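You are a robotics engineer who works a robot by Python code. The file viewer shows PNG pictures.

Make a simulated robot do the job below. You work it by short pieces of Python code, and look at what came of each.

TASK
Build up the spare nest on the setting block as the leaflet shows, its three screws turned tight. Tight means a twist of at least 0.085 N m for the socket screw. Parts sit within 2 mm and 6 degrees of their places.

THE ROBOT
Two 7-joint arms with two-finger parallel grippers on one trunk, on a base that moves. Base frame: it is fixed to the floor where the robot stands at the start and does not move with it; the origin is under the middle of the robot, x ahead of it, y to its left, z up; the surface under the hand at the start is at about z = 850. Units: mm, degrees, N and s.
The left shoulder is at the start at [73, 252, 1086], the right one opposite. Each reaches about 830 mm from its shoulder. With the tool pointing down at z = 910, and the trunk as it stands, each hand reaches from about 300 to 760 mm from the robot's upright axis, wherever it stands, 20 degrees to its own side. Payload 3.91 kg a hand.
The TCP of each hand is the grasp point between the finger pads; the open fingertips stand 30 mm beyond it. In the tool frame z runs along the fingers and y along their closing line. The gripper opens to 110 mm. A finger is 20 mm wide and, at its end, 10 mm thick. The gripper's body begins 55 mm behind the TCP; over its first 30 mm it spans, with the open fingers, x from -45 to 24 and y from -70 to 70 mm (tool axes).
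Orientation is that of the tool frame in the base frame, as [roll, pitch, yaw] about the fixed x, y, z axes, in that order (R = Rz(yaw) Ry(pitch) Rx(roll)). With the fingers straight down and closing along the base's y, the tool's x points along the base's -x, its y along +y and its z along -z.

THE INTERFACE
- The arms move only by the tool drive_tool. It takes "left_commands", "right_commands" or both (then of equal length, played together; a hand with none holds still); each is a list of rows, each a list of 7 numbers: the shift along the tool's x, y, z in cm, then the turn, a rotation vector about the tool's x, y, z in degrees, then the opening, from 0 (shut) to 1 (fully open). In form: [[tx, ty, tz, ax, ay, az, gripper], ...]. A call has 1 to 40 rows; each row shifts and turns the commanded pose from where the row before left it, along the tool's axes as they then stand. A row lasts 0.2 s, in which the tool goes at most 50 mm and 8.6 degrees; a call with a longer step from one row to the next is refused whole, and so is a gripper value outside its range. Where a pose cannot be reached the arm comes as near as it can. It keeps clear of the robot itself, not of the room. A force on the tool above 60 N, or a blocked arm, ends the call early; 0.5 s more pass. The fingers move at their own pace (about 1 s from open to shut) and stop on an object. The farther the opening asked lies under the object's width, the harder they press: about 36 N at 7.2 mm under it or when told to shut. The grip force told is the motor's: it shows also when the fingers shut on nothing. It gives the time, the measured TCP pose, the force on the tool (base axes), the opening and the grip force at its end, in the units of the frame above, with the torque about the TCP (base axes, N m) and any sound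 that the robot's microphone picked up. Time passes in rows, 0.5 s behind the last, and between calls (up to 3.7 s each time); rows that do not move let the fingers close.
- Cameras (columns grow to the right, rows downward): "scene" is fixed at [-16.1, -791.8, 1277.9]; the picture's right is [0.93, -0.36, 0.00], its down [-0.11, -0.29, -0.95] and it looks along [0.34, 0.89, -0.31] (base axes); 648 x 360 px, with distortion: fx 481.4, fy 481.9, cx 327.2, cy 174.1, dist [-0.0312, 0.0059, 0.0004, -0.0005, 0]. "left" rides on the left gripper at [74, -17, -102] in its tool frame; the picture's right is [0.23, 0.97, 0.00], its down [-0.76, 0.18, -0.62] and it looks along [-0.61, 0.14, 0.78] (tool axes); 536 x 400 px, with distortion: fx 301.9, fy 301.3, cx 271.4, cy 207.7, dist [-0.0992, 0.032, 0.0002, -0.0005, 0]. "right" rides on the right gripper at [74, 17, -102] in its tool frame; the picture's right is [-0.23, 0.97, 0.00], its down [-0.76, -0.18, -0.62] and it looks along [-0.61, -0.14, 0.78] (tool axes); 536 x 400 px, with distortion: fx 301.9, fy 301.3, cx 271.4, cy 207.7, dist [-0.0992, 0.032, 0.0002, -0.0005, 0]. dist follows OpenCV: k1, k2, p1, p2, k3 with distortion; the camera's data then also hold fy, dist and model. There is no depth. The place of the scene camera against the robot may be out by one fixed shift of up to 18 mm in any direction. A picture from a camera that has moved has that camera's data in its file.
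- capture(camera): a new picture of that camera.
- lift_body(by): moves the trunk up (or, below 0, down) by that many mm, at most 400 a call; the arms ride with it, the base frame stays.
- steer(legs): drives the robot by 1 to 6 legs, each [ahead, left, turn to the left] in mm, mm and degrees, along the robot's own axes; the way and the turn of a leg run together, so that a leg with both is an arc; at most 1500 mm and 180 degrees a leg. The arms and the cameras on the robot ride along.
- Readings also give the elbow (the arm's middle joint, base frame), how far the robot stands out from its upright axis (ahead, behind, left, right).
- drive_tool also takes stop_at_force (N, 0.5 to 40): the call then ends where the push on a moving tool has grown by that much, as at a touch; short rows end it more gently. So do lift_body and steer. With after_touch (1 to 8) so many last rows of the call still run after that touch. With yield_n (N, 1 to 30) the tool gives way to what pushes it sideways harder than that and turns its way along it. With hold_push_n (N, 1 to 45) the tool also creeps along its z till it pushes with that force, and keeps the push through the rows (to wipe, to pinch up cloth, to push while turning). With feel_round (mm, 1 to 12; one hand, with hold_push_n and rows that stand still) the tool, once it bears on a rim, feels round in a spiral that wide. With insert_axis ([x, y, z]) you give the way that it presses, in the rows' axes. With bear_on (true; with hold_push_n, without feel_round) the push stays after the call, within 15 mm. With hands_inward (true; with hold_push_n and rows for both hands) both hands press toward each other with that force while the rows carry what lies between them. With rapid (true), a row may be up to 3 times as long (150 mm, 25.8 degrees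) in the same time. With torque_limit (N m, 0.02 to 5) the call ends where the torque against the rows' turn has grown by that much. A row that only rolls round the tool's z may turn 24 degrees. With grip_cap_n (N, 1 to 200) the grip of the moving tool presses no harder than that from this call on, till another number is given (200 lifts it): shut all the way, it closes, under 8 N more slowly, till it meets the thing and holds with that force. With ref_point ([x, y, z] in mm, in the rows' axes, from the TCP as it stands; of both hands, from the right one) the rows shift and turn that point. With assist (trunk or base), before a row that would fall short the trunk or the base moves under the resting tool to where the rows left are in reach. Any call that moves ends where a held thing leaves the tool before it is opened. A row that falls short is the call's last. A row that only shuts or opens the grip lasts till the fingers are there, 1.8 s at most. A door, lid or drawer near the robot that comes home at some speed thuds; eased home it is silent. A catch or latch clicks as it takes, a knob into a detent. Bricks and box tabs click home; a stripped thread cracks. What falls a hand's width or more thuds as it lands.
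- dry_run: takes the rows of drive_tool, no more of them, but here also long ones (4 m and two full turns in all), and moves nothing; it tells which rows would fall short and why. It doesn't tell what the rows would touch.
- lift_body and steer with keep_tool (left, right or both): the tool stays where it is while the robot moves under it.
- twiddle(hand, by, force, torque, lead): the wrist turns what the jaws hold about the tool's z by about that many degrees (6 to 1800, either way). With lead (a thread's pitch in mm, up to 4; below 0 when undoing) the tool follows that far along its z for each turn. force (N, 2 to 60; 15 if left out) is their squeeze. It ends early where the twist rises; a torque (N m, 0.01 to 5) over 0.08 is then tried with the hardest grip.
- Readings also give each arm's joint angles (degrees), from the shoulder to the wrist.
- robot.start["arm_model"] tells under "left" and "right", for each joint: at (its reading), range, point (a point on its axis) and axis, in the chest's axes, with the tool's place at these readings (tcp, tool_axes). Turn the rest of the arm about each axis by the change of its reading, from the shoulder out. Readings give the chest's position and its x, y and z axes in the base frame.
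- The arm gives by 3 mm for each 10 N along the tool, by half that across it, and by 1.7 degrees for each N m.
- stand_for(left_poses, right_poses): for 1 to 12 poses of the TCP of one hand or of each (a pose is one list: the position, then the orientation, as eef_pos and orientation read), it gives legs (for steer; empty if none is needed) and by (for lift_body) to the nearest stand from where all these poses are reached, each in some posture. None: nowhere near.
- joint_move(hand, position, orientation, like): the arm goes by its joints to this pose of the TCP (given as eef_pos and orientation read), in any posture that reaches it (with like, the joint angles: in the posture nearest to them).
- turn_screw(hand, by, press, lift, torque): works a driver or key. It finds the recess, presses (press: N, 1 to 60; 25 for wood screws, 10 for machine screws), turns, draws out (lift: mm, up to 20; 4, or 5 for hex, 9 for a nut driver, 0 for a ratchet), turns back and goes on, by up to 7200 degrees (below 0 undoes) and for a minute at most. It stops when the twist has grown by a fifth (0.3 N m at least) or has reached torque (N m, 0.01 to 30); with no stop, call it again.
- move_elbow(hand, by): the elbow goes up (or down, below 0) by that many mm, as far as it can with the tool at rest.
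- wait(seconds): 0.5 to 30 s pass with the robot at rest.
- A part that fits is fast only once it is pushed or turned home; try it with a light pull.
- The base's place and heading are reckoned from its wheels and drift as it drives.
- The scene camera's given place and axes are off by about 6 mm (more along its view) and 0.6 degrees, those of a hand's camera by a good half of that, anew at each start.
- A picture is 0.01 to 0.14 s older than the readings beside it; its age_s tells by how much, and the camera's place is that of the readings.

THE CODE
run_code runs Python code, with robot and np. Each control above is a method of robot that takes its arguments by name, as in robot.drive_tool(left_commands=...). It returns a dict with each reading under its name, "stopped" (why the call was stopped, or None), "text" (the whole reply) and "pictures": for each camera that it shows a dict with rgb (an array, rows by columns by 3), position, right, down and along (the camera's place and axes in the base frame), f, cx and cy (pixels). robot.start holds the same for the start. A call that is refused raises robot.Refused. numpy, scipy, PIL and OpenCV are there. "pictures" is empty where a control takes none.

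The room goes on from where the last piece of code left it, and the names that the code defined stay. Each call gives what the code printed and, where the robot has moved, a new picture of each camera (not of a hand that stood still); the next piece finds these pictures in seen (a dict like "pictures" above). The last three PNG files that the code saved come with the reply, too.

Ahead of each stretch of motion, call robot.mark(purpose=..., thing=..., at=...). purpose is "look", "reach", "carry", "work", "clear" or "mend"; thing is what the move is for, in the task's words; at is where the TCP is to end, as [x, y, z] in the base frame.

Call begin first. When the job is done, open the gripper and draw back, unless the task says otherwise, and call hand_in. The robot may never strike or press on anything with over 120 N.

Request:
begin()

```text
The code runs in /workdir/runs/start0.
t: 0.0
left_eef_pos: [385.6, 195.2, 1122.5]
left_orientation: [-180.0, 0.0, 180.0]
left_contact_force: [0.3, -0.4, -0.7]
left_ft_torque: [0.02, -0.03, 0.0]
left_finger_gap: 109.8
left_finger_force: 0.0
left_joint angles: [136.5, 43.4, -65.3, 116.1, 118.3, -115.2, 81.8]
left_elbow: [317.8, 458.0, 1170.6]
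right_eef_pos: [424.2, -86.3, 1181.5]
right_orientation: [179.9, -0.1, 179.9]
right_contact_force: [-0.2, -0.6, 0.7]
right_ft_torque: [0.04, -0.03, -0.04]
right_finger_gap: 110.0
right_finger_force: 0.0
right_joint angles: [145.4, 22.2, -70.4, 93.8, -62.7, 115.2, -98.0]
right_elbow: [359.9, -351.7, 1228.4]
trunk travel left (down, up): [-350.0, 164.0]
robot x, y, heading: [-1.5, 2.1, 0.2]
stands out: [471.0, 306.0, 535.0, 424.0]
chest position: [55.4, 0.3, 1096.6]
chest axes: [[0.8595, 0.0, -0.5112], [0.0, 1.0, 0.0], [0.5112, 0.0, 0.8595]]
at 0 s; pictures: scene, right, left
```

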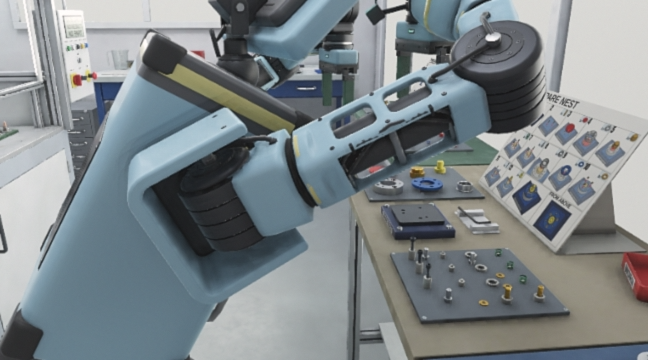

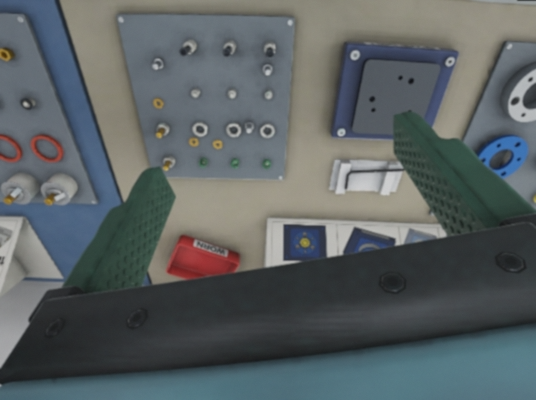

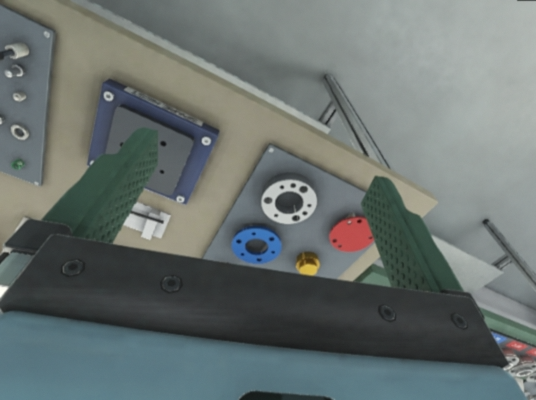

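```python
import numpy as np, cv2, os
from PIL import Image
print(robot.start.keys())
for k,v in robot.start['pictures'].items():
    print(k,{a:(b if a!='rgb' else b.shape) for a,b in v.items()})
print(robot.start['arm_model'])
print(os.getcwd(), os.listdir('.'))
def save(img,name,box=None,s=3):
    if isinstance(img,dict): img=img['rgb']
    if box: img=img[box[1]:box[3],box[0]:box[2]]
    im=cv2.resize(np.asarray(img,dtype=np.uint8),None,fx=s,fy=s,interpolation=cv2.INTER_CUBIC)
    Image.fromarray(im).save(name)
P=robot.start['pictures']
save(P['scene'],'a.png',(470,80,648,270),6)
save(P['scene'],'b.png',(350,140,600,340),5)
save(P['right'],'c.png',None,3)
```

```text
dict_keys(['stopped', 'text', 't', 'left_eef_pos', 'left_orientation', 'left_contact_force', 'left_ft_torque', 'left_finger_gap', 'left_finger_force', 'left_joint angles', 'left_elbow', 'right_eef_pos', 'right_orientation', 'right_contact_force', 'right_ft_torque', 'right_finger_gap', 'right_finger_force', 'right_joint angles', 'right_elbow', 'trunk travel left (down, up)', 'robot x, y, heading', 'stands out', 'chest position', 'chest axes', 'pictures', 'arm_model'])
scene {'position': array([ -16.1, -791.8, 1277.9]), 'right': array([ 0.9335, -0.3585,  0.    ]), 'down': array([-0.112 , -0.2917, -0.9499]), 'along': array([ 0.3405,  0.8868, -0.3125]), 'f': 481.4, 'cx': 327.2, 'cy': 174.1, 'fy': 481.9, 'dist': array([-0.0312,  0.0059,  0.0004, -0.0005,  0.    ]), 'model': 'radial', 'age_s': 0.041, 'rgb': (360, 648, 3)}
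right {'position': array([ 349.8,  -69. , 1282.4]), 'right': array([2.292e-01, 9.734e-01, 7.000e-04]), 'down': array([ 0.7613, -0.1797,  0.623 ]), 'along': array([ 0.6065, -0.1423, -0.7823]), 'f': 301.9, 'cx': 271.4, 'cy': 207.7, 'fy': 301.3, 'dist': array([-0.0992,  0.032 ,  0.0002, -0.0005,  0.    ]), 'model': 'radial', 'age_s': 0.034, 'rgb': (400, 536, 3)}
left {'position': array([ 312.5,  179.7, 1224.2]), 'right': array([-2.275e-01,  9.738e-01, -1.000e-04]), 'down': array([0.7617, 0.1779, 0.623 ]), 'along': array([ 0.6067,  0.1416, -0.7822]), 'f': 301.9, 'cx': 271.4, 'cy': 207.7, 'fy': 301.3, 'dist': array([-0.0992,  0.032 ,  0.0002, -0.0005,  0.    ]), 'model': 'radial', 'age_s': 0.052, 'rgb': (400, 536, 3)}
{'left': {'at': [136.52, 43.37, -65.34, 116.12, 118.33, -115.17, 81.8], 'range': [[-66.0, 170.0], [-23.0, 147.0], [-147.0, 147.0], [2.0, 144.0], [-164.0, 164.0], [-115.0, 115.0], [-172.0, 172.0]], 'point': [[20.0, 182.0, 0.0], [20.0, 252.0, 0.0], [69.9, 320.6, 52.7], [190.3, 460.7, 197.7], [194.9, 382.5, 264.2], [172.7, 195.4, 354.5], [200.8, 195.4, 307.2]], 'axis': [[0.0, -1.0, 0.0], [-0.7256, 0.0, 0.6881], [-0.5002, -0.6868, -0.5274], [0.8566, -0.3033, -0.4174], [0.1065, 0.8955, -0.4322], [-0.8509, -0.1428, -0.5056], [-0.5109, 0.0007, 0.8596]], 'slides': [False, False, False, False, False, False, False], 'tcp': [269.8, 195.3, 191.1], 'tool_axes': [[-0.8596, -0.0003, -0.5109], [0.0001, 1.0, -0.0008], [0.5109, -0.0007, -0.8596]]}, 'right': {'at': [145.39, 22.24, -70.43, 93.82, -62.67, 115.16, -97.99], 'range': [[-66.0, 170.0], [-23.0, 147.0], [-147.0, 147.0], [2.0, 144.0], [-164.0, 164.0], [-115.0, 115.0], [-172.0, 172.0]], 'point': [[20.0, -182.0, 0.0], [20.0, -252.0, 0.0], [72.5, -289.8, 76.1], [192.8, -351.8, 268.0], [197.8, -273.3, 334.3], [175.2, -86.3, 424.5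], [203.4, -86.2, 377.2]], 'axis': [[0.0, -1.0, 0.0], [0.823, 0.0, -0.5681], [0.5258, -0.3784, 0.7618], [-0.8475, -0.31, 0.4309], [-0.108, 0.8955, 0.4319], [-0.8508, 0.1415, -0.5061], [0.5114, 0.0013, -0.8594]], 'slides': [False, False, False, False, False, False, False], 'tcp': [272.4, -86.0, 261.2], 'tool_axes': [[-0.8594, 0.0026, -0.5114], [0.0015, 1.0, 0.0024], [0.5114, 0.0013, -0.8594]]}}
/workdir/runs/start0 ['now.json', '.link', '.new', '.mark', '.shown', 'printed.txt', 'pics']
at 0 s; pictures: a.png, b.png, c.png
```

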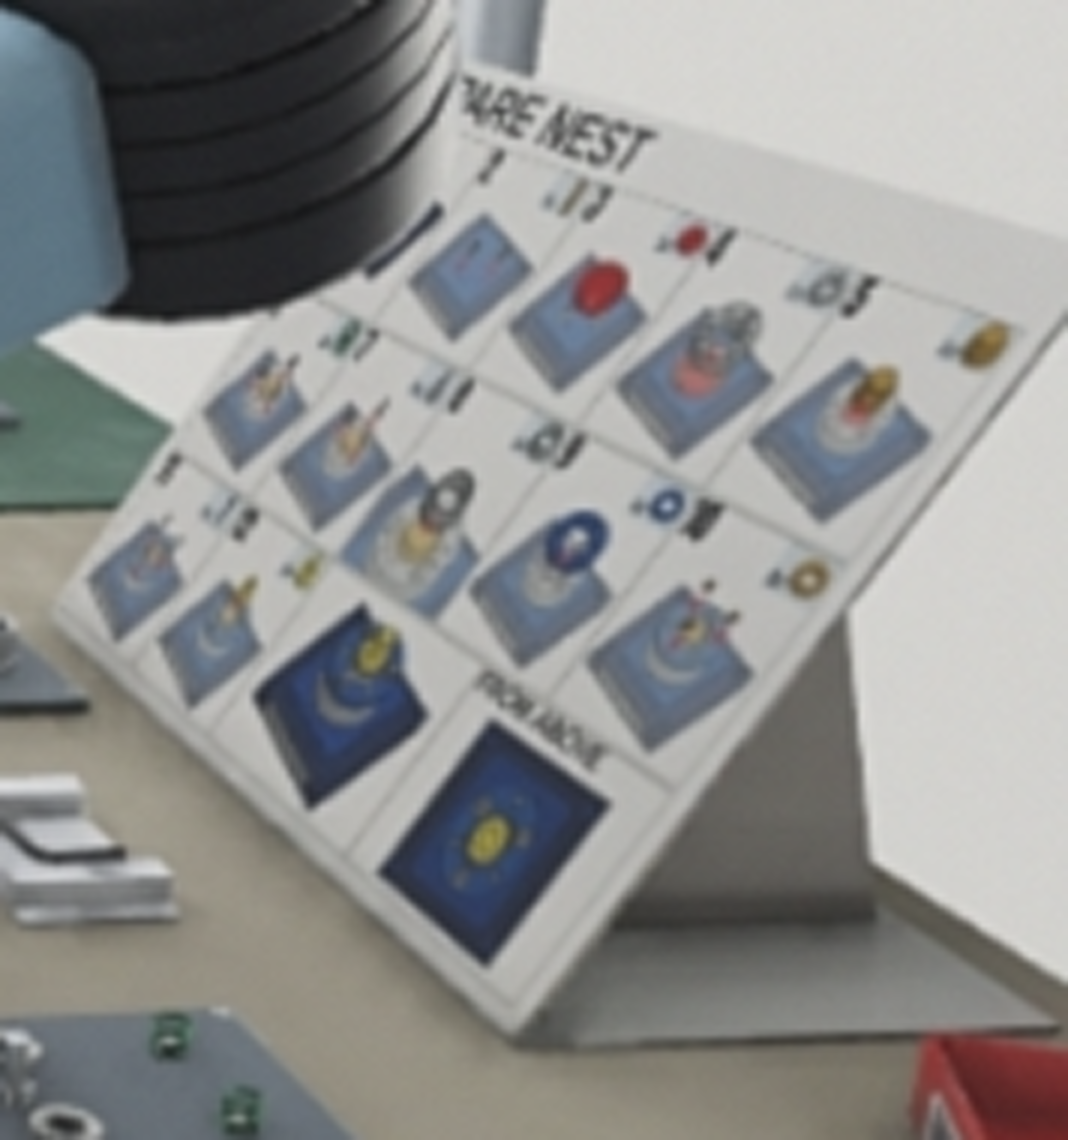

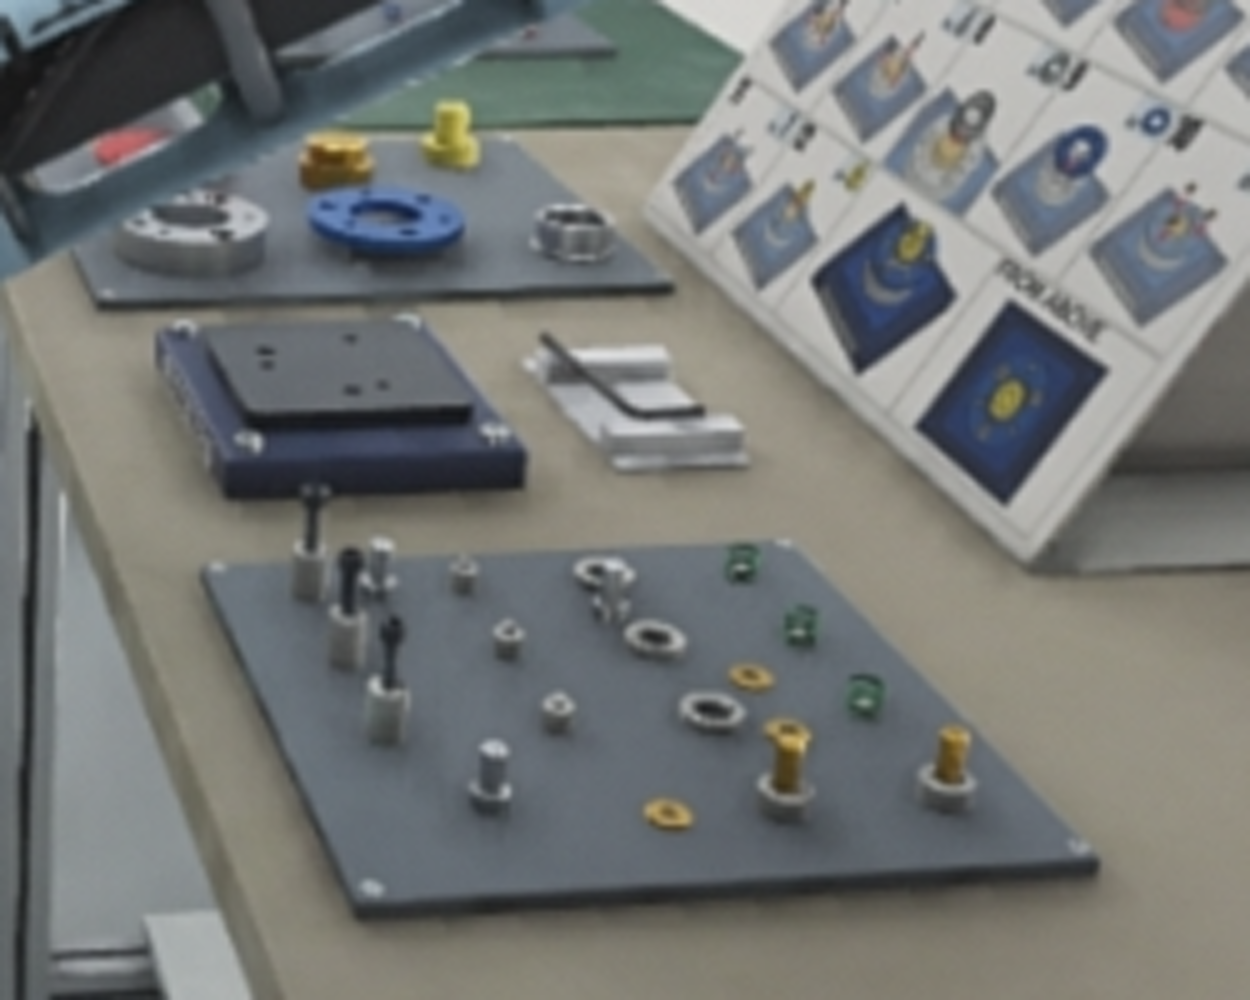

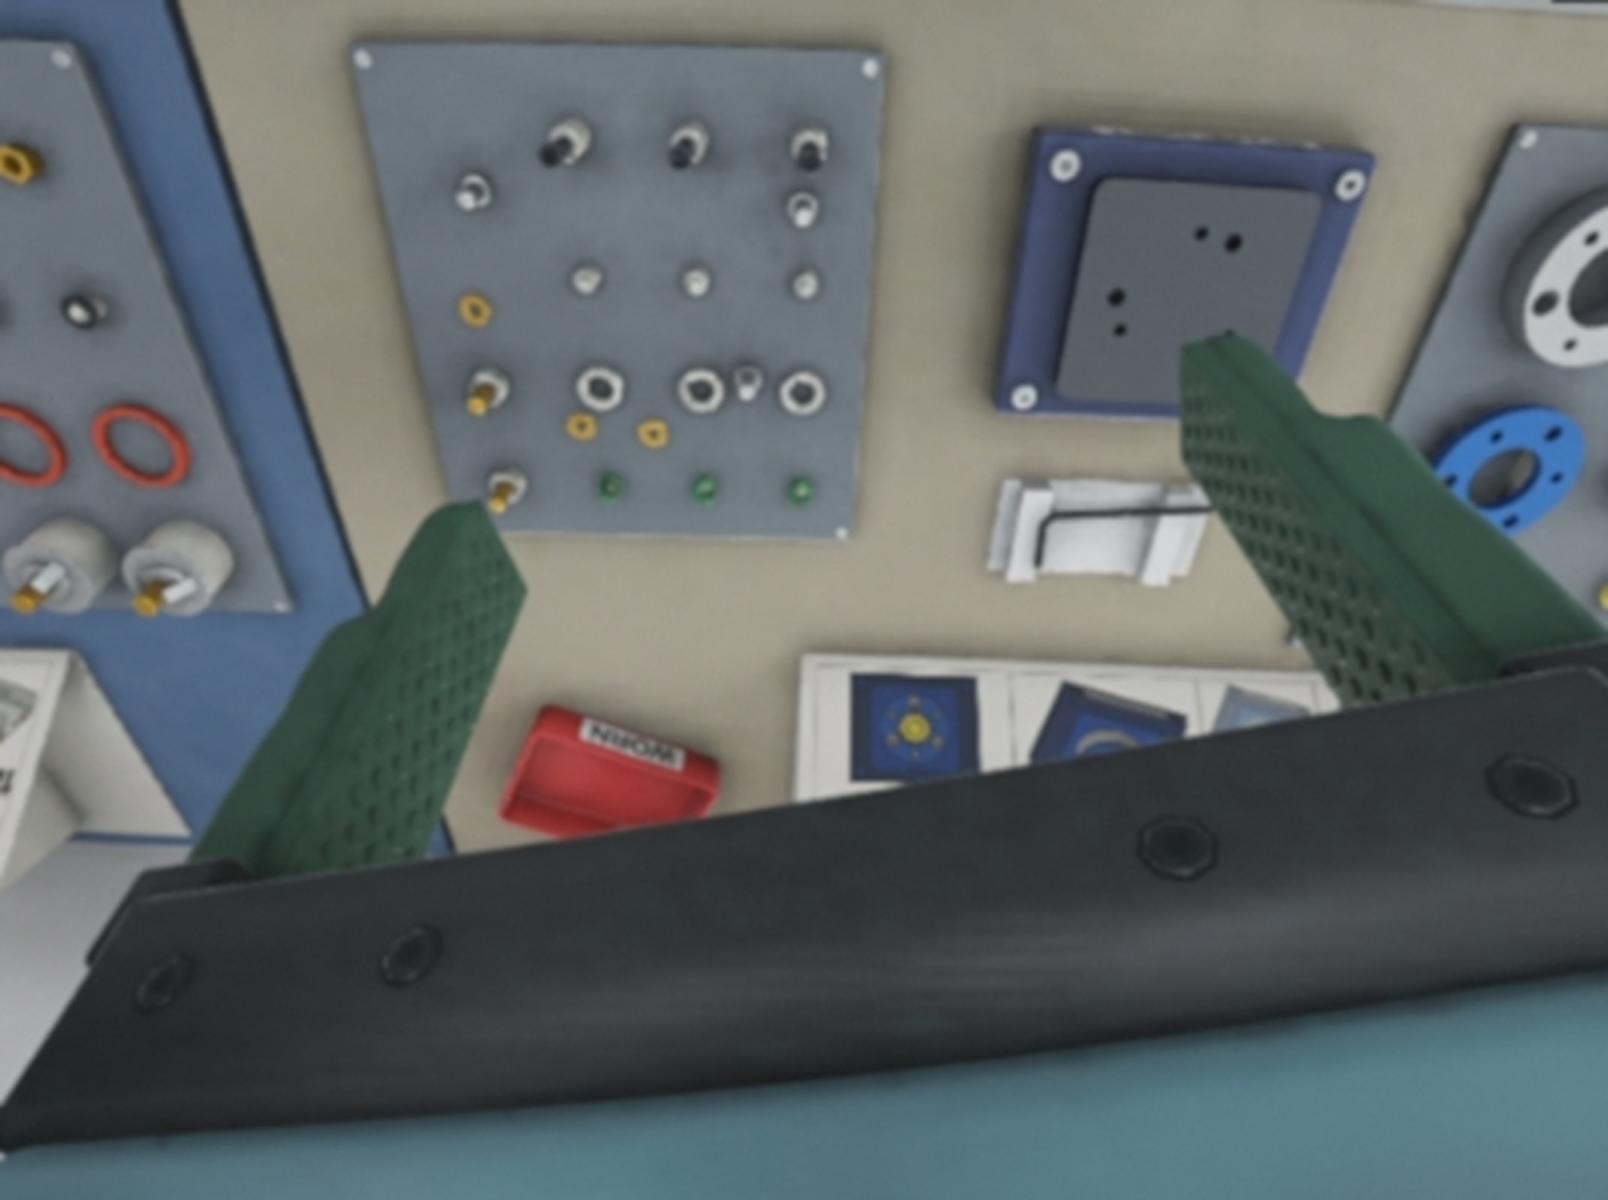

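```python
from scipy.spatial.transform import Rotation as Rot
np.set_printoptions(precision=2,suppress=True,linewidth=160)
def Kd(c): return np.array([[c['f'],0,c['cx']],[0,c['fy'],c['cy']],[0,0,1.]]),np.array(c['dist'],float)
def Rc(c): return np.stack([c['right'],c['down'],c['along']],1).astype(float)
def ray(c,u,v):
    K,d=Kd(c)
    p=cv2.undistortPointsIter(np.array([[[u,v]]],float),K,d,None,None,(3,50,1e-9))[0,0]
    r=Rc(c)@np.array([p[0],p[1],1.]); return np.array(c['position'],float),r/np.linalg.norm(r)
def onz(c,u,v,z):
    o,r=ray(c,u,v); return o+r*(z-o[2])/r[2]
def proj(c,X):
    X=np.atleast_2d(np.array(X,float)); K,d=Kd(c)
    Xc=(X-np.array(c['position']))@np.linalg.inv(Rc(c)).T
    p,_=cv2.projectPoints(Xc,np.zeros(3),np.zeros(3),K,d); p=p[:,0]
    return p if len(p)>1 else p[0]
def tri(*obs):
    A=np.zeros((3,3));b=np.zeros(3);rs=[]
    for c,u,v in obs:
        o,r=ray(c,u,v);M=np.eye(3)-np.outer(r,r);A+=M;b+=M@o;rs.append((o,M))
    X=np.linalg.solve(A,b); return X,[round(float(np.linalg.norm(M@(X-o))),2) for o,M in rs]
S,R0,L0=P['scene'],P['right'],P['left']
print('leaf bottom right',tri((S,470+515/6,80+1042/6),(R0,803/3,655/3)))
print('tray corner near right',tri((S,350+372/5,140+888/5),(R0,362/3,59/3)))
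print('tray corner near left',tri((S,350+217/5,140+568/5),(R0,870/3,68/3)))
print('tray corner far left',tri((S,350+785/5,140+543/5),(R0,842/3,533/3),(L0,37,183)))
print('block screw',tri((S,350+249/5,140+440/5),(R0,1065/3,166/3),(L0,109,97)))
print('block screw',tri((S,350+183/5,140+328/5),(R0,1350/3,185/3),(L0,206,141)))
print('block screw',tri((S,350+494/5,140+432/5),(R0,1023/3,397/3)))
print('block screw',tri((S,350+408/5,140+321/5),(L0,180,199)))
print('leaf bottom left',onz(S,470+52/6,80+615/6,850))
print('leaf bottom right',onz(S,470+515/6,80+1042/6,850))
save(L0,'a.png',None,3)
```

```text
leaf bottom right (array([ 715.66, -161.51,  834.79]), [4.38, 4.38])
tray corner near right (array([ 343.51, -265.34,  845.92]), [0.13, 0.13])
tray corner near left (array([402.06, -56.67, 840.91]), [1.34, 1.34])
tray corner far left (array([ 630.93, -118.53,  844.45]), [7.04, 2.02, 9.0])
block screw (array([460.28,  16.1 , 859.26]), [5.17, 6.24, 10.13])
block screw (array([493.7 , 140.1 , 859.79]), [6.18, 7.37, 10.5])
block screw (array([563.04,  -9.1 , 852.14]), [0.68, 0.68])
block screw (array([601.48, 108.7 , 858.57]), [7.73, 7.73])
leaf bottom left [807.38 207.51 850.  ]
leaf bottom right [ 683.19 -185.55  850.  ]
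at 0 s; pictures: a.png
```

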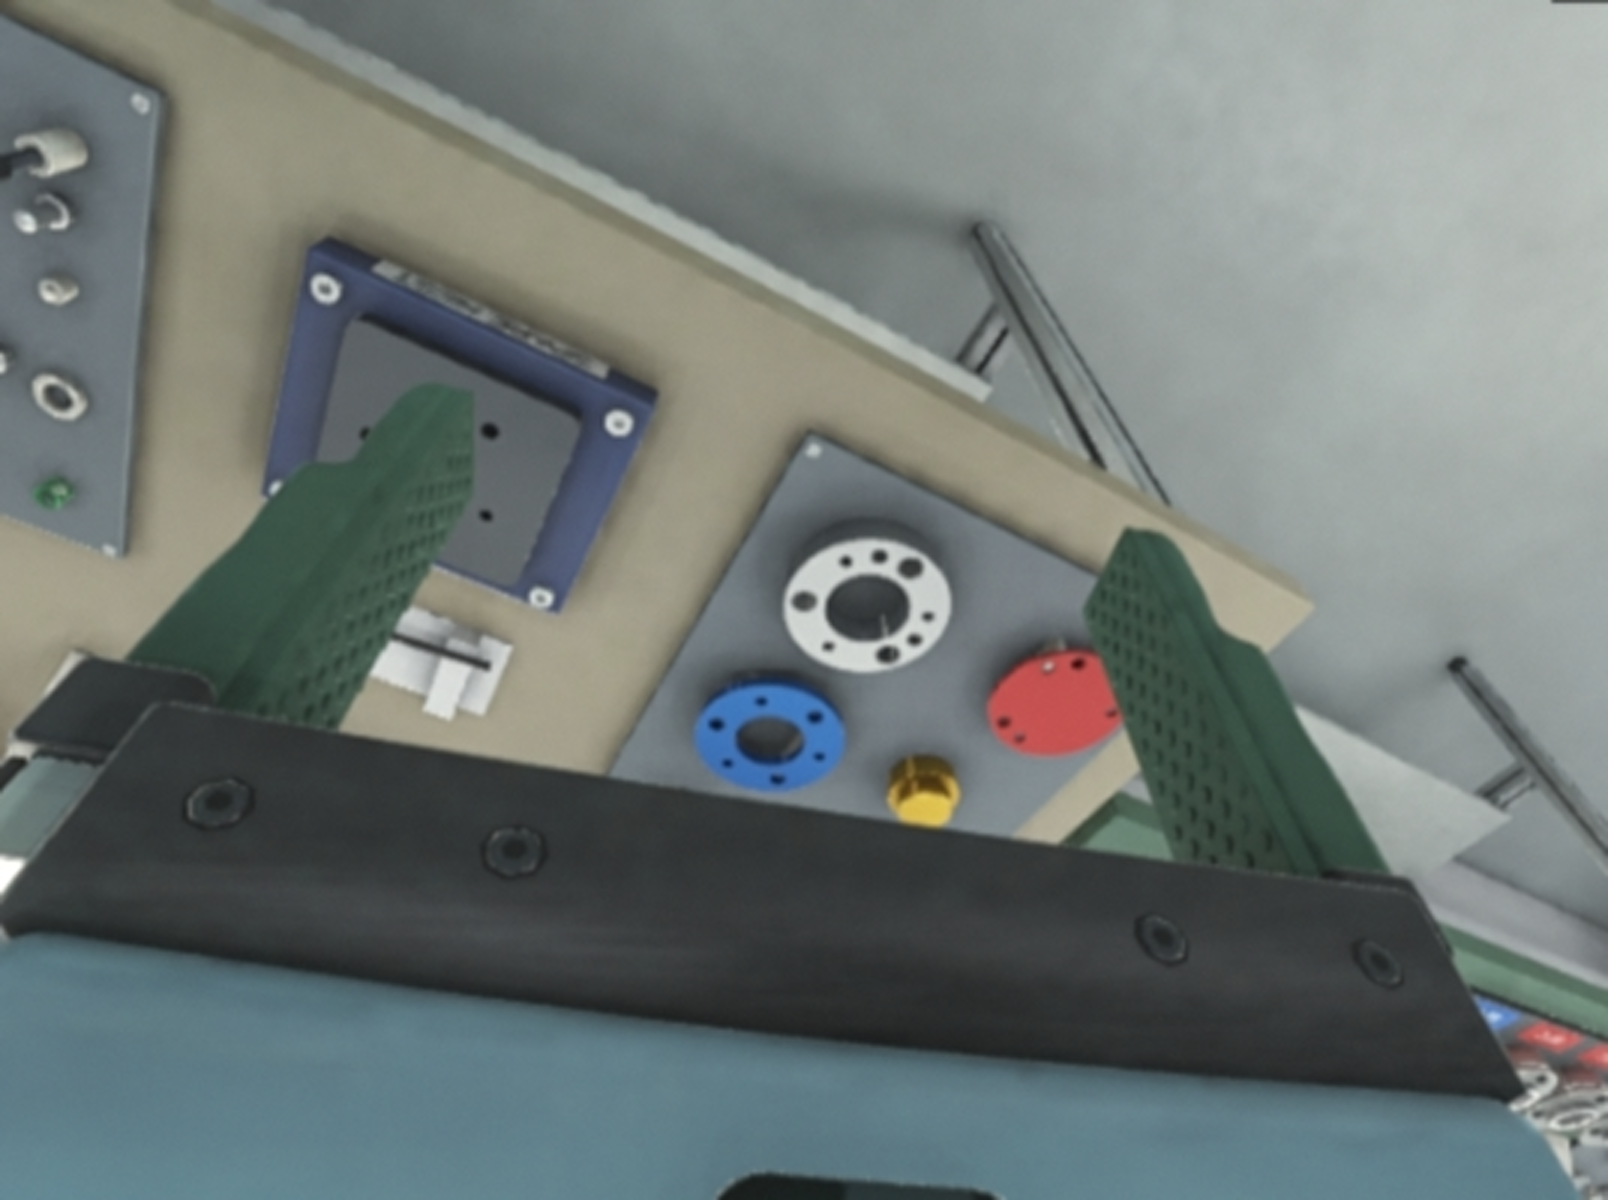

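```python
from scipy.optimize import least_squares
print(tri((R0,1065/3,166/3),(L0,325/3,289/3)))
print(tri((R0,1350/3,185/3),(L0,618/3,423/3)))
print(tri((R0,870/3,68/3),(L0,141/3,103/3)))
print(tri((R0,842/3,533/3),(L0,110/3,550/3)))
print(tri((R0,1527/3,138/3),(L0,813/3,451/3)))
print('hole',tri((R0,1233/3,242/3),(L0,490/3,431/3)))
print('green',tri((R0,800/3,490/3),(L0,54/3,493/3)))
pts=[(tri((R0,1065/3,166/3),(L0,325/3,289/3))[0],(350+249/5,140+440/5)),
(tri((R0,1350/3,185/3),(L0,618/3,423/3))[0],(350+183/5,140+328/5)),
(tri((R0,870/3,68/3),(L0,141/3,103/3))[0],(350+217/5,140+568/5)),
(tri((R0,842/3,533/3),(L0,110/3,550/3))[0],(350+785/5,140+543/5)),
(tri((R0,1527/3,138/3),(L0,813/3,451/3))[0],(350+108/5,140+293/5))]
def f(x):
    c=dict(S);c['position']=S['position']+x
    return np.concatenate([proj(c,X)-uv for X,uv in pts]+[x/30])
r=least_squares(f,np.zeros(3));print(r.x,r.fun)
S2=dict(S);S2['position']=S['position']+r.x
br=tri((S2,470+515/6,80+1042/6),(R0,803/3,655/3));print(br)
print(onz(S2,470+52/6,80+615/6,br[0][2]))
```

```text
(array([456.66,  17.39, 875.77]), [6.12, 6.12])
(array([487.07, 137.04, 881.24]), [5.9, 5.9])
(array([405.59, -54.99, 857.64]), [6.8, 6.8])
(array([ 626.76, -115.51,  856.37]), [5.06, 5.06])
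(array([486.98, 219.28, 869.48]), [6.64, 6.64])
hole (array([500.24,  85.8 , 884.89]), [5.89, 5.89])
green (array([ 591.82, -130.86,  862.  ]), [5.56, 5.56])
[-6.11 -7.05 25.34] [ 0.18  0.02 -0.09 -1.47  1.34  1.18 -1.03  1.13 -0.56 -1.45 -0.2  -0.23  0.84]
(array([ 710.12, -161.29,  852.1 ]), [2.85, 2.85])
[846.01 254.74 852.1 ]
at 0 s; pictures: none, as the robot has not moved
```

```python
BR=np.array([710,-161,851.]); u=np.array([0.27,0.963,0]);u/=np.linalg.norm(u)
def onplane(c,uu,vv,p,n):
    o,r=ray(c,uu,vv); return o+r*((p-o)@n)/(r@n)
E=onplane(S2,470+1068/6,80+310/6,BR,u);print(E,E-BR)
w=(E-BR)/np.linalg.norm(E-BR);print(w,np.degrees(np.arcsin(w[2])))
n=np.cross(w,u);print(n)
for p in [(52,615),(470,68),(1068,245)]:
    X=onplane(S2,470+p[0]/6,80+p[1]/6,BR,n);print(X,(X-BR)@u,(X-BR)@w)
def rect(c,o,ex,ey,W,H,res,interp=cv2.INTER_CUBIC):
    xs,ys=np.meshgrid(np.arange(0,W,res),np.arange(0,H,res))
    X=o+xs[...,None]*ex+ys[...,None]*ey
    p=proj(c,X.reshape(-1,3)).reshape(xs.shape+(2,)).astype(np.float32)
    return cv2.remap(np.asarray(c['rgb'],np.uint8),p[...,0],p[...,1],interp)
im=rect(S2,BR+u*450+w*330,-u,-w,470,350,0.33);Image.fromarray(im).save('a.png')
```

```text
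[ 852.92 -201.07 1100.43] [142.92 -40.07 249.43]
[ 0.49 -0.14  0.86] 59.24459168802768
[-0.83  0.23  0.51]
[826.88 231.53 862.04] 409.50724162898916 12.844071655865877
[ 966.4   163.64 1118.6 ] 381.8098074185542 311.3936188538259
[ 867.28 -186.91 1117.25] 17.50873436912525 309.8209019851544
at 0 s; pictures: a.png
```

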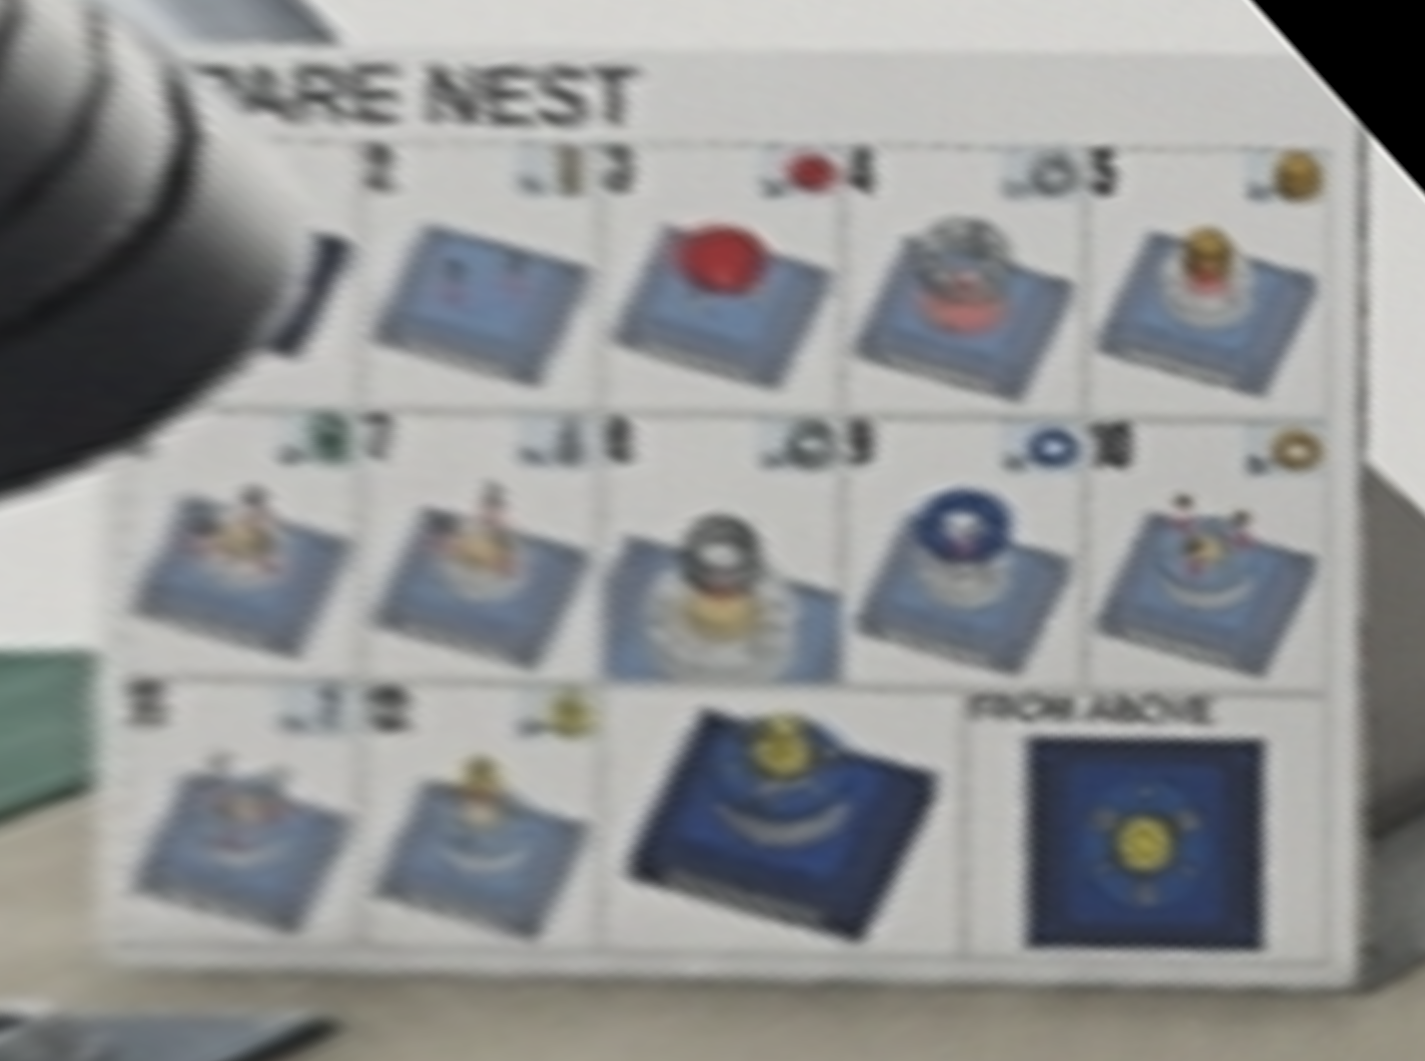

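```python
from scipy.spatial.transform import Slerp
ST={'last':robot.start}
LOG=[]
def Rof(o): return Rot.from_euler('xyz',o,degrees=True).as_matrix()
def pose(h,r=None):
    r=r or ST['last']; return np.array(r[h+'_eef_pos'],float),Rof(r[h+'_orientation'])
def Rdown(yaw=0,tilt=0,side=0):
    # fingers down, closing along base y turned by yaw; tilt>0 swings the fingers forward
    return Rot.from_euler('z',yaw,degrees=True).as_matrix()@Rot.from_euler('y',-tilt,degrees=True).as_matrix()@Rot.from_euler('x',side,degrees=True).as_matrix()@np.diag([-1.,1,-1])
def ori(R): return Rot.from_matrix(R).as_euler('xyz',degrees=True)
GR={'left':1.0,'right':1.0}
def sample_path(p0,R0_,g0,wps,v=40.,wv=7.5,blend=25.,n=None):
    # wps: list of (p,R,g); returns list of poses, one per row, eased at both ends, corners rounded
    Ps=[np.array(p0,float)];Rs=[R0_];Gs=[g0]
    for p,R,g in wps:
        Ps.append(Ps[-1] if p is None else np.array(p,float));Rs.append(Rs[-1] if R is None else R);Gs.append(Gs[-1] if g is None else g)
    T=[0]
    for i in range(1,len(Ps)):
        d=np.linalg.norm(Ps[i]-Ps[i-1]);a=np.degrees(Rot.from_matrix(Rs[i-1].T@Rs[i]).magnitude())
        T.append(T[-1]+max(d/v,a/wv,abs(Gs[i]-Gs[i-1])*3,1e-3))
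    T=np.array(T);tot=T[-1]
    N=n or max(1,int(np.ceil(tot+(1.5 if tot>0.4 else 0))))
    ramp=min(1.5,N/2.)
    vm=tot/(N-ramp) if N>ramp else tot
    def s(t):
        if t<ramp: return 0.5*vm*t*t/ramp
        if t>N-ramp: return tot-0.5*vm*(N-t)**2/ramp
        return 0.5*vm*ramp+vm*(t-ramp)
    sl=Slerp(T,Rot.from_matrix(np.array(Rs)));Pa=np.array(Ps)
    at=lambda x: np.array([np.interp(x,T,Pa[:,j]) for j in range(3)])
    out=[]
    for k in range(1,N+1):
        x=min(tot,max(0,s(k)))
        if k==N: x=tot
        b=min(blend/v,x,tot-x)
        p=np.mean([at(x+e*b) for e in np.linspace(-1,1,9)],0)
        out.append((p,sl(x).as_matrix(),float(np.interp(x,T,Gs))))
    return out
def torows(p,R,poses):
    rows=[]
    for q,Q,g in poses:
        t=R.T@(q-p)/10;a=np.degrees(Rot.from_matrix(R.T@Q).as_rotvec())
        rows.append([*map(float,t),*map(float,a),float(np.clip(g,0,1))]);p,R=q,Q
    return rows
def plan(left=None,right=None,**kw):
    W={h:w for h,w in (('left',left),('right',right)) if w}
    ns={h:len(sample_path(*pose(h),GR[h],w,**kw)) for h,w in W.items()}
    kw=dict(kw);kw['n']=max(ns.values())
    return {h+'_commands':torows(*pose(h),sample_path(*pose(h),GR[h],w,**kw)) for h,w in W.items()}
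def note(r,show=True):
    ST['last']=r
    for k,c in (r.get('pictures') or {}).items():
        if k!='scene': LOG.append((k,c,pose(k,r),r[k+'_finger_gap']))
    if show: status(r)
    return r
def status(r=None,hands=('left','right')):
    r=r or ST['last']
    print('t',r['t'],'stopped:',r['stopped'])
    for h in hands:
        print(' ',h,r[h+'_eef_pos'],r[h+'_orientation'],'F',r[h+'_contact_force'],'T',r[h+'_ft_torque'],'gap',r[h+'_finger_gap'],'gf',r[h+'_finger_force'])
def drive(cm,show=True,**kw):
    r=robot.drive_tool(**cm,**kw)
    for k,v in cm.items(): GR[k[:-9]]=v[-1][6]
    return note(r,show)
CAM={'right':np.array([74,17,-102.]),'left':np.array([74,-17,-102.])}
def leafpose(h,uu,ww,d,tilt=38,yaw=-15):
    R=Rdown(yaw,tilt); X=BR+u*uu+w*ww
    c=X+n*d
    return c-R@CAM[h],R
for h,uu in (('right',125),('left',300)):
    for ww in (200,80):
        p,R=leafpose(h,uu,ww,225);tip=p+R[:,2]*30
        print(h,p,ori(R),'tip clearance',(tip-BR)@n)
pr,Rr=leafpose('right',120,195,230);pl,Rl=leafpose('left',300,195,230)
cm=plan(left=[(pl,Rl,1)],right=[(pr,Rr,1)])
print(len(cm['left_commands']));print(robot.dry_run(**cm)['text'])
```

```text
right [ 768.63  -63.82 1103.11] [180.  38. 165.] tip clearance 74.9957322794904
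right [709.54 -47.25 999.99] [180.  38. 165.] tip clearance 74.99573227949028
left [ 824.67  137.52 1103.11] [180.  38. 165.] tip clearance 75.33336813943053
left [765.59 154.09 999.99] [180.  38. 165.] tip clearance 75.3333681394304
13
left hand would fall short: row 12, 13 (row 12: the arm is stretched; short by 9.0 mm and 1.0 degrees; no clear posture reaches the last pose from here; it does with the base 100.0 mm ahead and 0.0 to the left; it does with the tool turned by [-8.0, -29.0, 0.0] degrees about the base axes; with assist the robot looks for a place from which the rows are in reach)
at 0 s; pictures: scene
```

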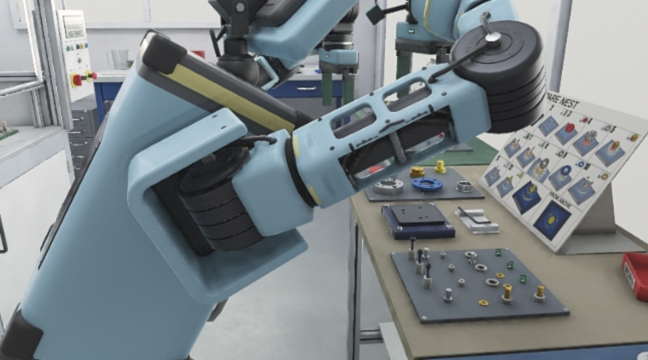

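```python
pr,Rr=leafpose('right',130,190,230,tilt=46);pl,Rl=leafpose('left',300,185,235,tilt=48,yaw=-10)
cm=plan(left=[(pl,Rl,1)],right=[(pr,Rr,1)])
t=robot.dry_run(**cm)['text'];print(pl,pr,t)
if 'short' not in t:
    robot.mark(purpose='look',thing='leaflet',at=list(pr))
    r=drive(cm);print(r['text'])
    A=r['pictures']
    for h in ('left','right'):
        save(np.rot90(A[h]['rgb'],2),h+'.png',None,3)
```

```text
[ 813.99  151.82 1116.9 ] [ 764.46  -57.41 1114.27] every row is in reach
t 3.1 stopped: None
  left [813.9, 151.6, 1117.6] [179.7, 48.0, 169.9] F [-0.5, -0.3, -0.2] T [-0.01, -0.02, -0.01] gap 109.8 gf 0.0
  right [762.2, -57.8, 1114.4] [-179.8, 46.1, 165.0] F [-0.8, 0.5, 1.2] T [-0.02, 0.03, -0.01] gap 110.0 gf 0.1
t: 3.1
left_eef_pos: [813.9, 151.6, 1117.6]
left_orientation: [179.7, 48.0, 169.9]
left_contact_force: [-0.5, -0.3, -0.2]
left_ft_torque: [-0.01, -0.02, -0.01]
left_finger_gap: 109.8
left_finger_force: 0.0
left_joint angles: [131.7, 10.4, -78.8, 36.8, 71.4, -60.7, 18.7]
left_elbow: [397.8, 284.9, 1157.7]
right_eef_pos: [762.2, -57.8, 1114.4]
right_orientation: [-179.8, 46.1, 165.0]
right_contact_force: [-0.8, 0.5, 1.2]
right_ft_torque: [-0.02, 0.03, -0.01]
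right_finger_gap: 110.0
right_finger_force: 0.1
right_joint angles: [139.2, -3.5, -97.7, 38.1, -110.6, 74.0, -120.5]
right_elbow: [385.7, -202.0, 1187.7]
left joints allow a turn about the tool's z of: [190.0, -150.0]
right joints allow a turn about the tool's z of: [300.0, -50.0]
trunk travel left (down, up): [-350.0, 164.0]
robot x, y, heading: [-1.5, 2.1, 0.2]
stands out: [853.0, 306.0, 355.0, 310.0]
chest position: [55.4, -0.5, 1098.0]
chest axes: [[0.8608, 0.0, -0.509], [0.0, 1.0, -0.0001], [0.509, 0.0001, 0.8608]]
Traceback (most recent call last):
  File "code6", line 10, in <module>
    save(np.rot90(A[h]['rgb'],2),h+'.png',None,3)
                  ~^^^
KeyError: 'left'
at 3 s; pictures: scene, right, left
```

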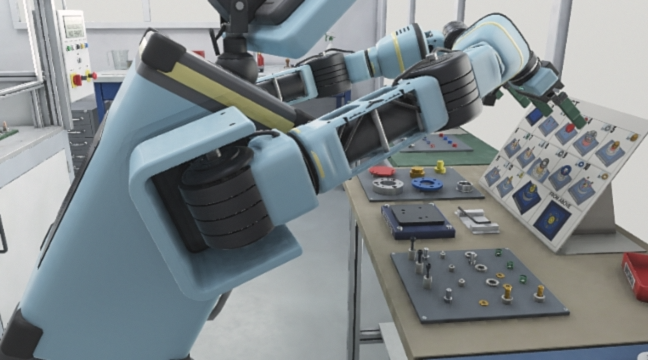

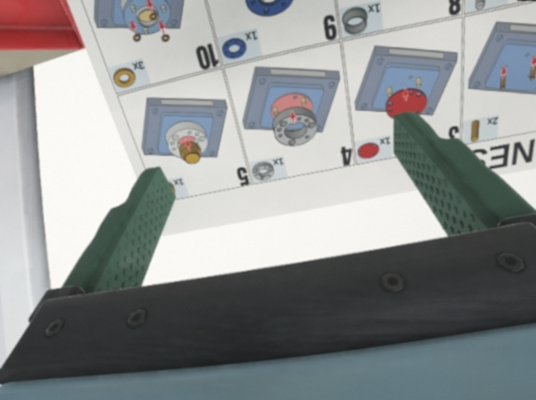

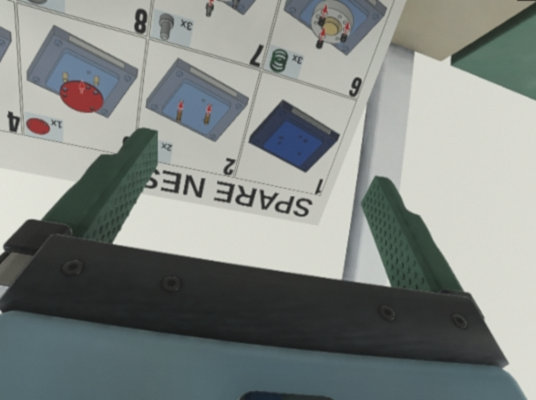

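```python
SH={}
def snap(h,name=None):
    r=robot.capture(camera=h); c=r['pictures'][h]
    c=dict(c);c['tcp']=pose(h);c['gap']=ST['last'][h+'_finger_gap'];c['hand']=h
    if name: SH[name]=c
    return c
for h,c0 in (('right',R0),('left',L0)):
    c0['tcp']=pose(h,robot.start);c0['hand']=h;c0['gap']=110;SH[h[0].upper()+'0']=c0
R1=snap('right','R1');L1=snap('left','L1')
print(robot.capture(camera='right').keys())
im=rect(R1,BR+u*270+w*310,-u,-w,280,170,0.18);Image.fromarray(im).save('a.png')
im=rect(L1,BR+u*440+w*310,-u,-w,280,170,0.18);Image.fromarray(im).save('b.png')
```

```text
dict_keys(['stopped', 'text', 'taken', 'pictures'])
at 3 s; pictures: a.png, b.png
```

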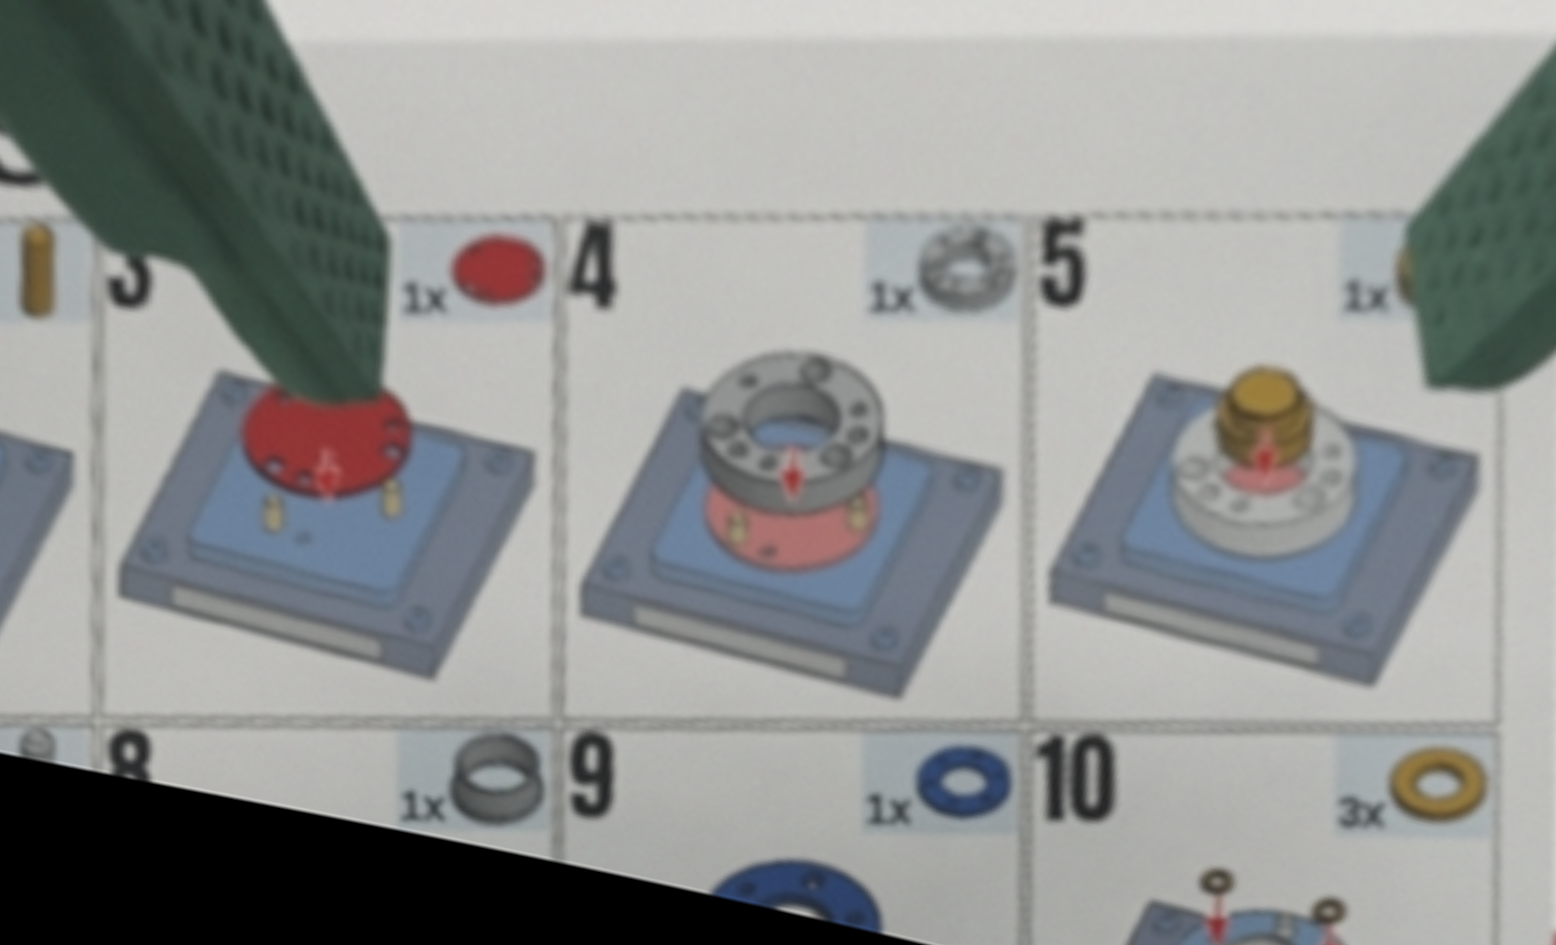

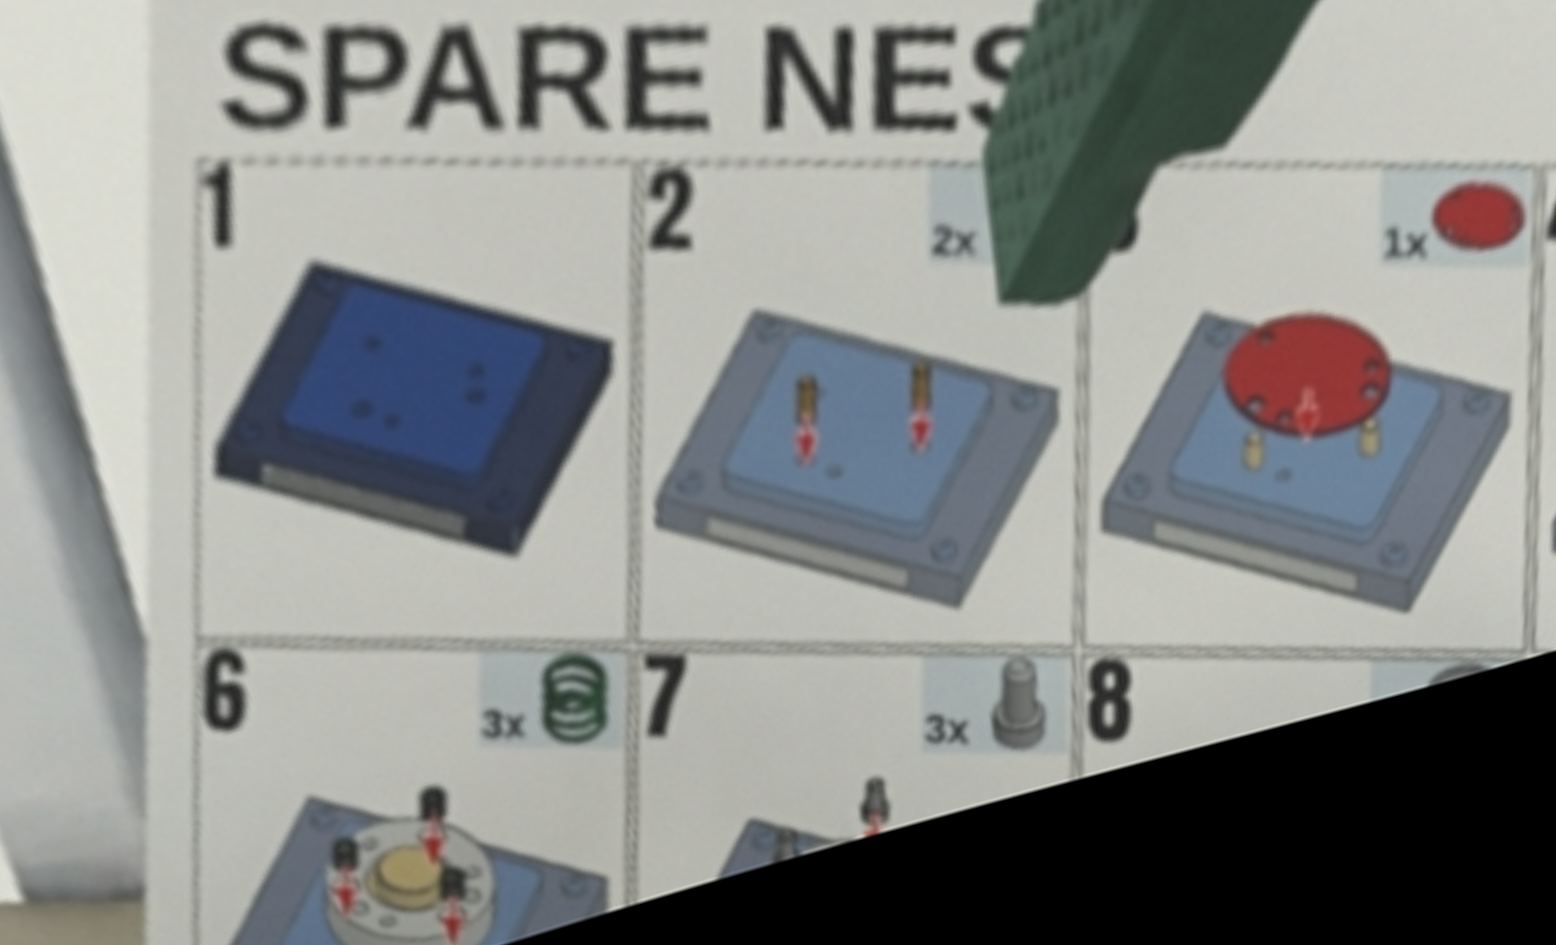

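```python
CT={'right':dict(R=Rc(R0).T@R0['tcp'][1]),'left':dict(R=Rc(L0).T@L0['tcp'][1])}
def camat(h,p,R):
    c=dict(SH[h[0].upper()+'0']);Rcam=R@CT[h]['R'].T
    c['position']=p+R@CAM[h];c['right'],c['down'],c['along']=Rcam.T;return c
for h,uu,ww,tilt,yaw,side,us in (('right',115,92,34,-15,0,(10,240)),('left',320,92,34,-15,0,(240,405))):
  for sd in (-10,0,10):
   for yw in (-30,-15,0):
    R=Rdown(yw,tilt,sd);c=BR+u*uu+w*ww+n*215;p=c-R@CAM[h]
    cc=camat(h,p,R)
    print(h,sd,yw,p,round((p+R[:,2]*30-BR)@n),[np.round(proj(cc,BR+u*a+w*b)).astype(int).tolist() for a in us for b in (12,185)])
```

```text
right -10 -30 [ 691.56 -100.86 1000.56] 81 [[253, 44], [306, 257], [959, -364], [751, 232]]
right -10 -15 [ 711.45  -76.36 1000.56] 68 [[189, 34], [227, 256], [576, -57], [545, 246]]
right -10 0 [ 724.31  -47.55 1000.56] 64 [[120, 9], [143, 252], [468, 10], [436, 254]]
right 0 -30 [702.47 -87.01 996.82] 71 [[197, 61], [272, 267], [598, -152], [617, 199]]
right 0 -15 [718.4  -60.15 996.82] 64 [[131, 53], [191, 276], [472, -32], [488, 229]]
right 0 0 [726.83 -30.09 996.82] 64 [[53, 30], [101, 283], [396, 20], [394, 249]]
right 10 -30 [712.13 -71.84 995.66] 66 [[141, 80], [239, 282], [469, -97], [538, 180]]
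right 10 -15 [723.8  -43.   995.66] 63 [[69, 76], [156, 302], [395, -16], [438, 219]]
right 10 0 [727.61 -12.12 995.66] 69 [[-24, 54], [57, 322], [333, 32], [356, 248]]
left -10 -30 [766.51 123.87 995.66] 68 [[261, 31], [229, 260], [519, 55], [446, 314]]
left -10 -15 [778.64 152.52 995.66] 63 [[206, -4], [150, 234], [440, 68], [355, 294]]
left -10 0 [782.96 183.33 995.66] 66 [[147, -59], [62, 200], [374, 68], [275, 274]]
left 0 -30 [774.81 139.83 996.82] 64 [[201, 18], [193, 255], [450, 31], [407, 280]]
left 0 -15 [782.54 170.08 996.82] 64 [[138, -18], [107, 238], [381, 47], [321, 273]]
left 0 0 [782.17 201.3  996.82] 72 [[61, -84], [3, 214], [318, 50], [242, 263]]
left 10 -30 [ 781.36  156.2  1000.56] 64 [[136, 6], [156, 255], [387, 11], [368, 253]]
left 10 -15 [ 784.62  187.59 1000.56] 69 [[58, -35], [60, 249], [323, 29], [287, 257]]
left 10 0 [ 779.66  218.75 1000.56] 82 [[-71, -136], [-72, 237], [262, 34], [207, 257]]
at 3 s; pictures: none, as the robot has not moved
```

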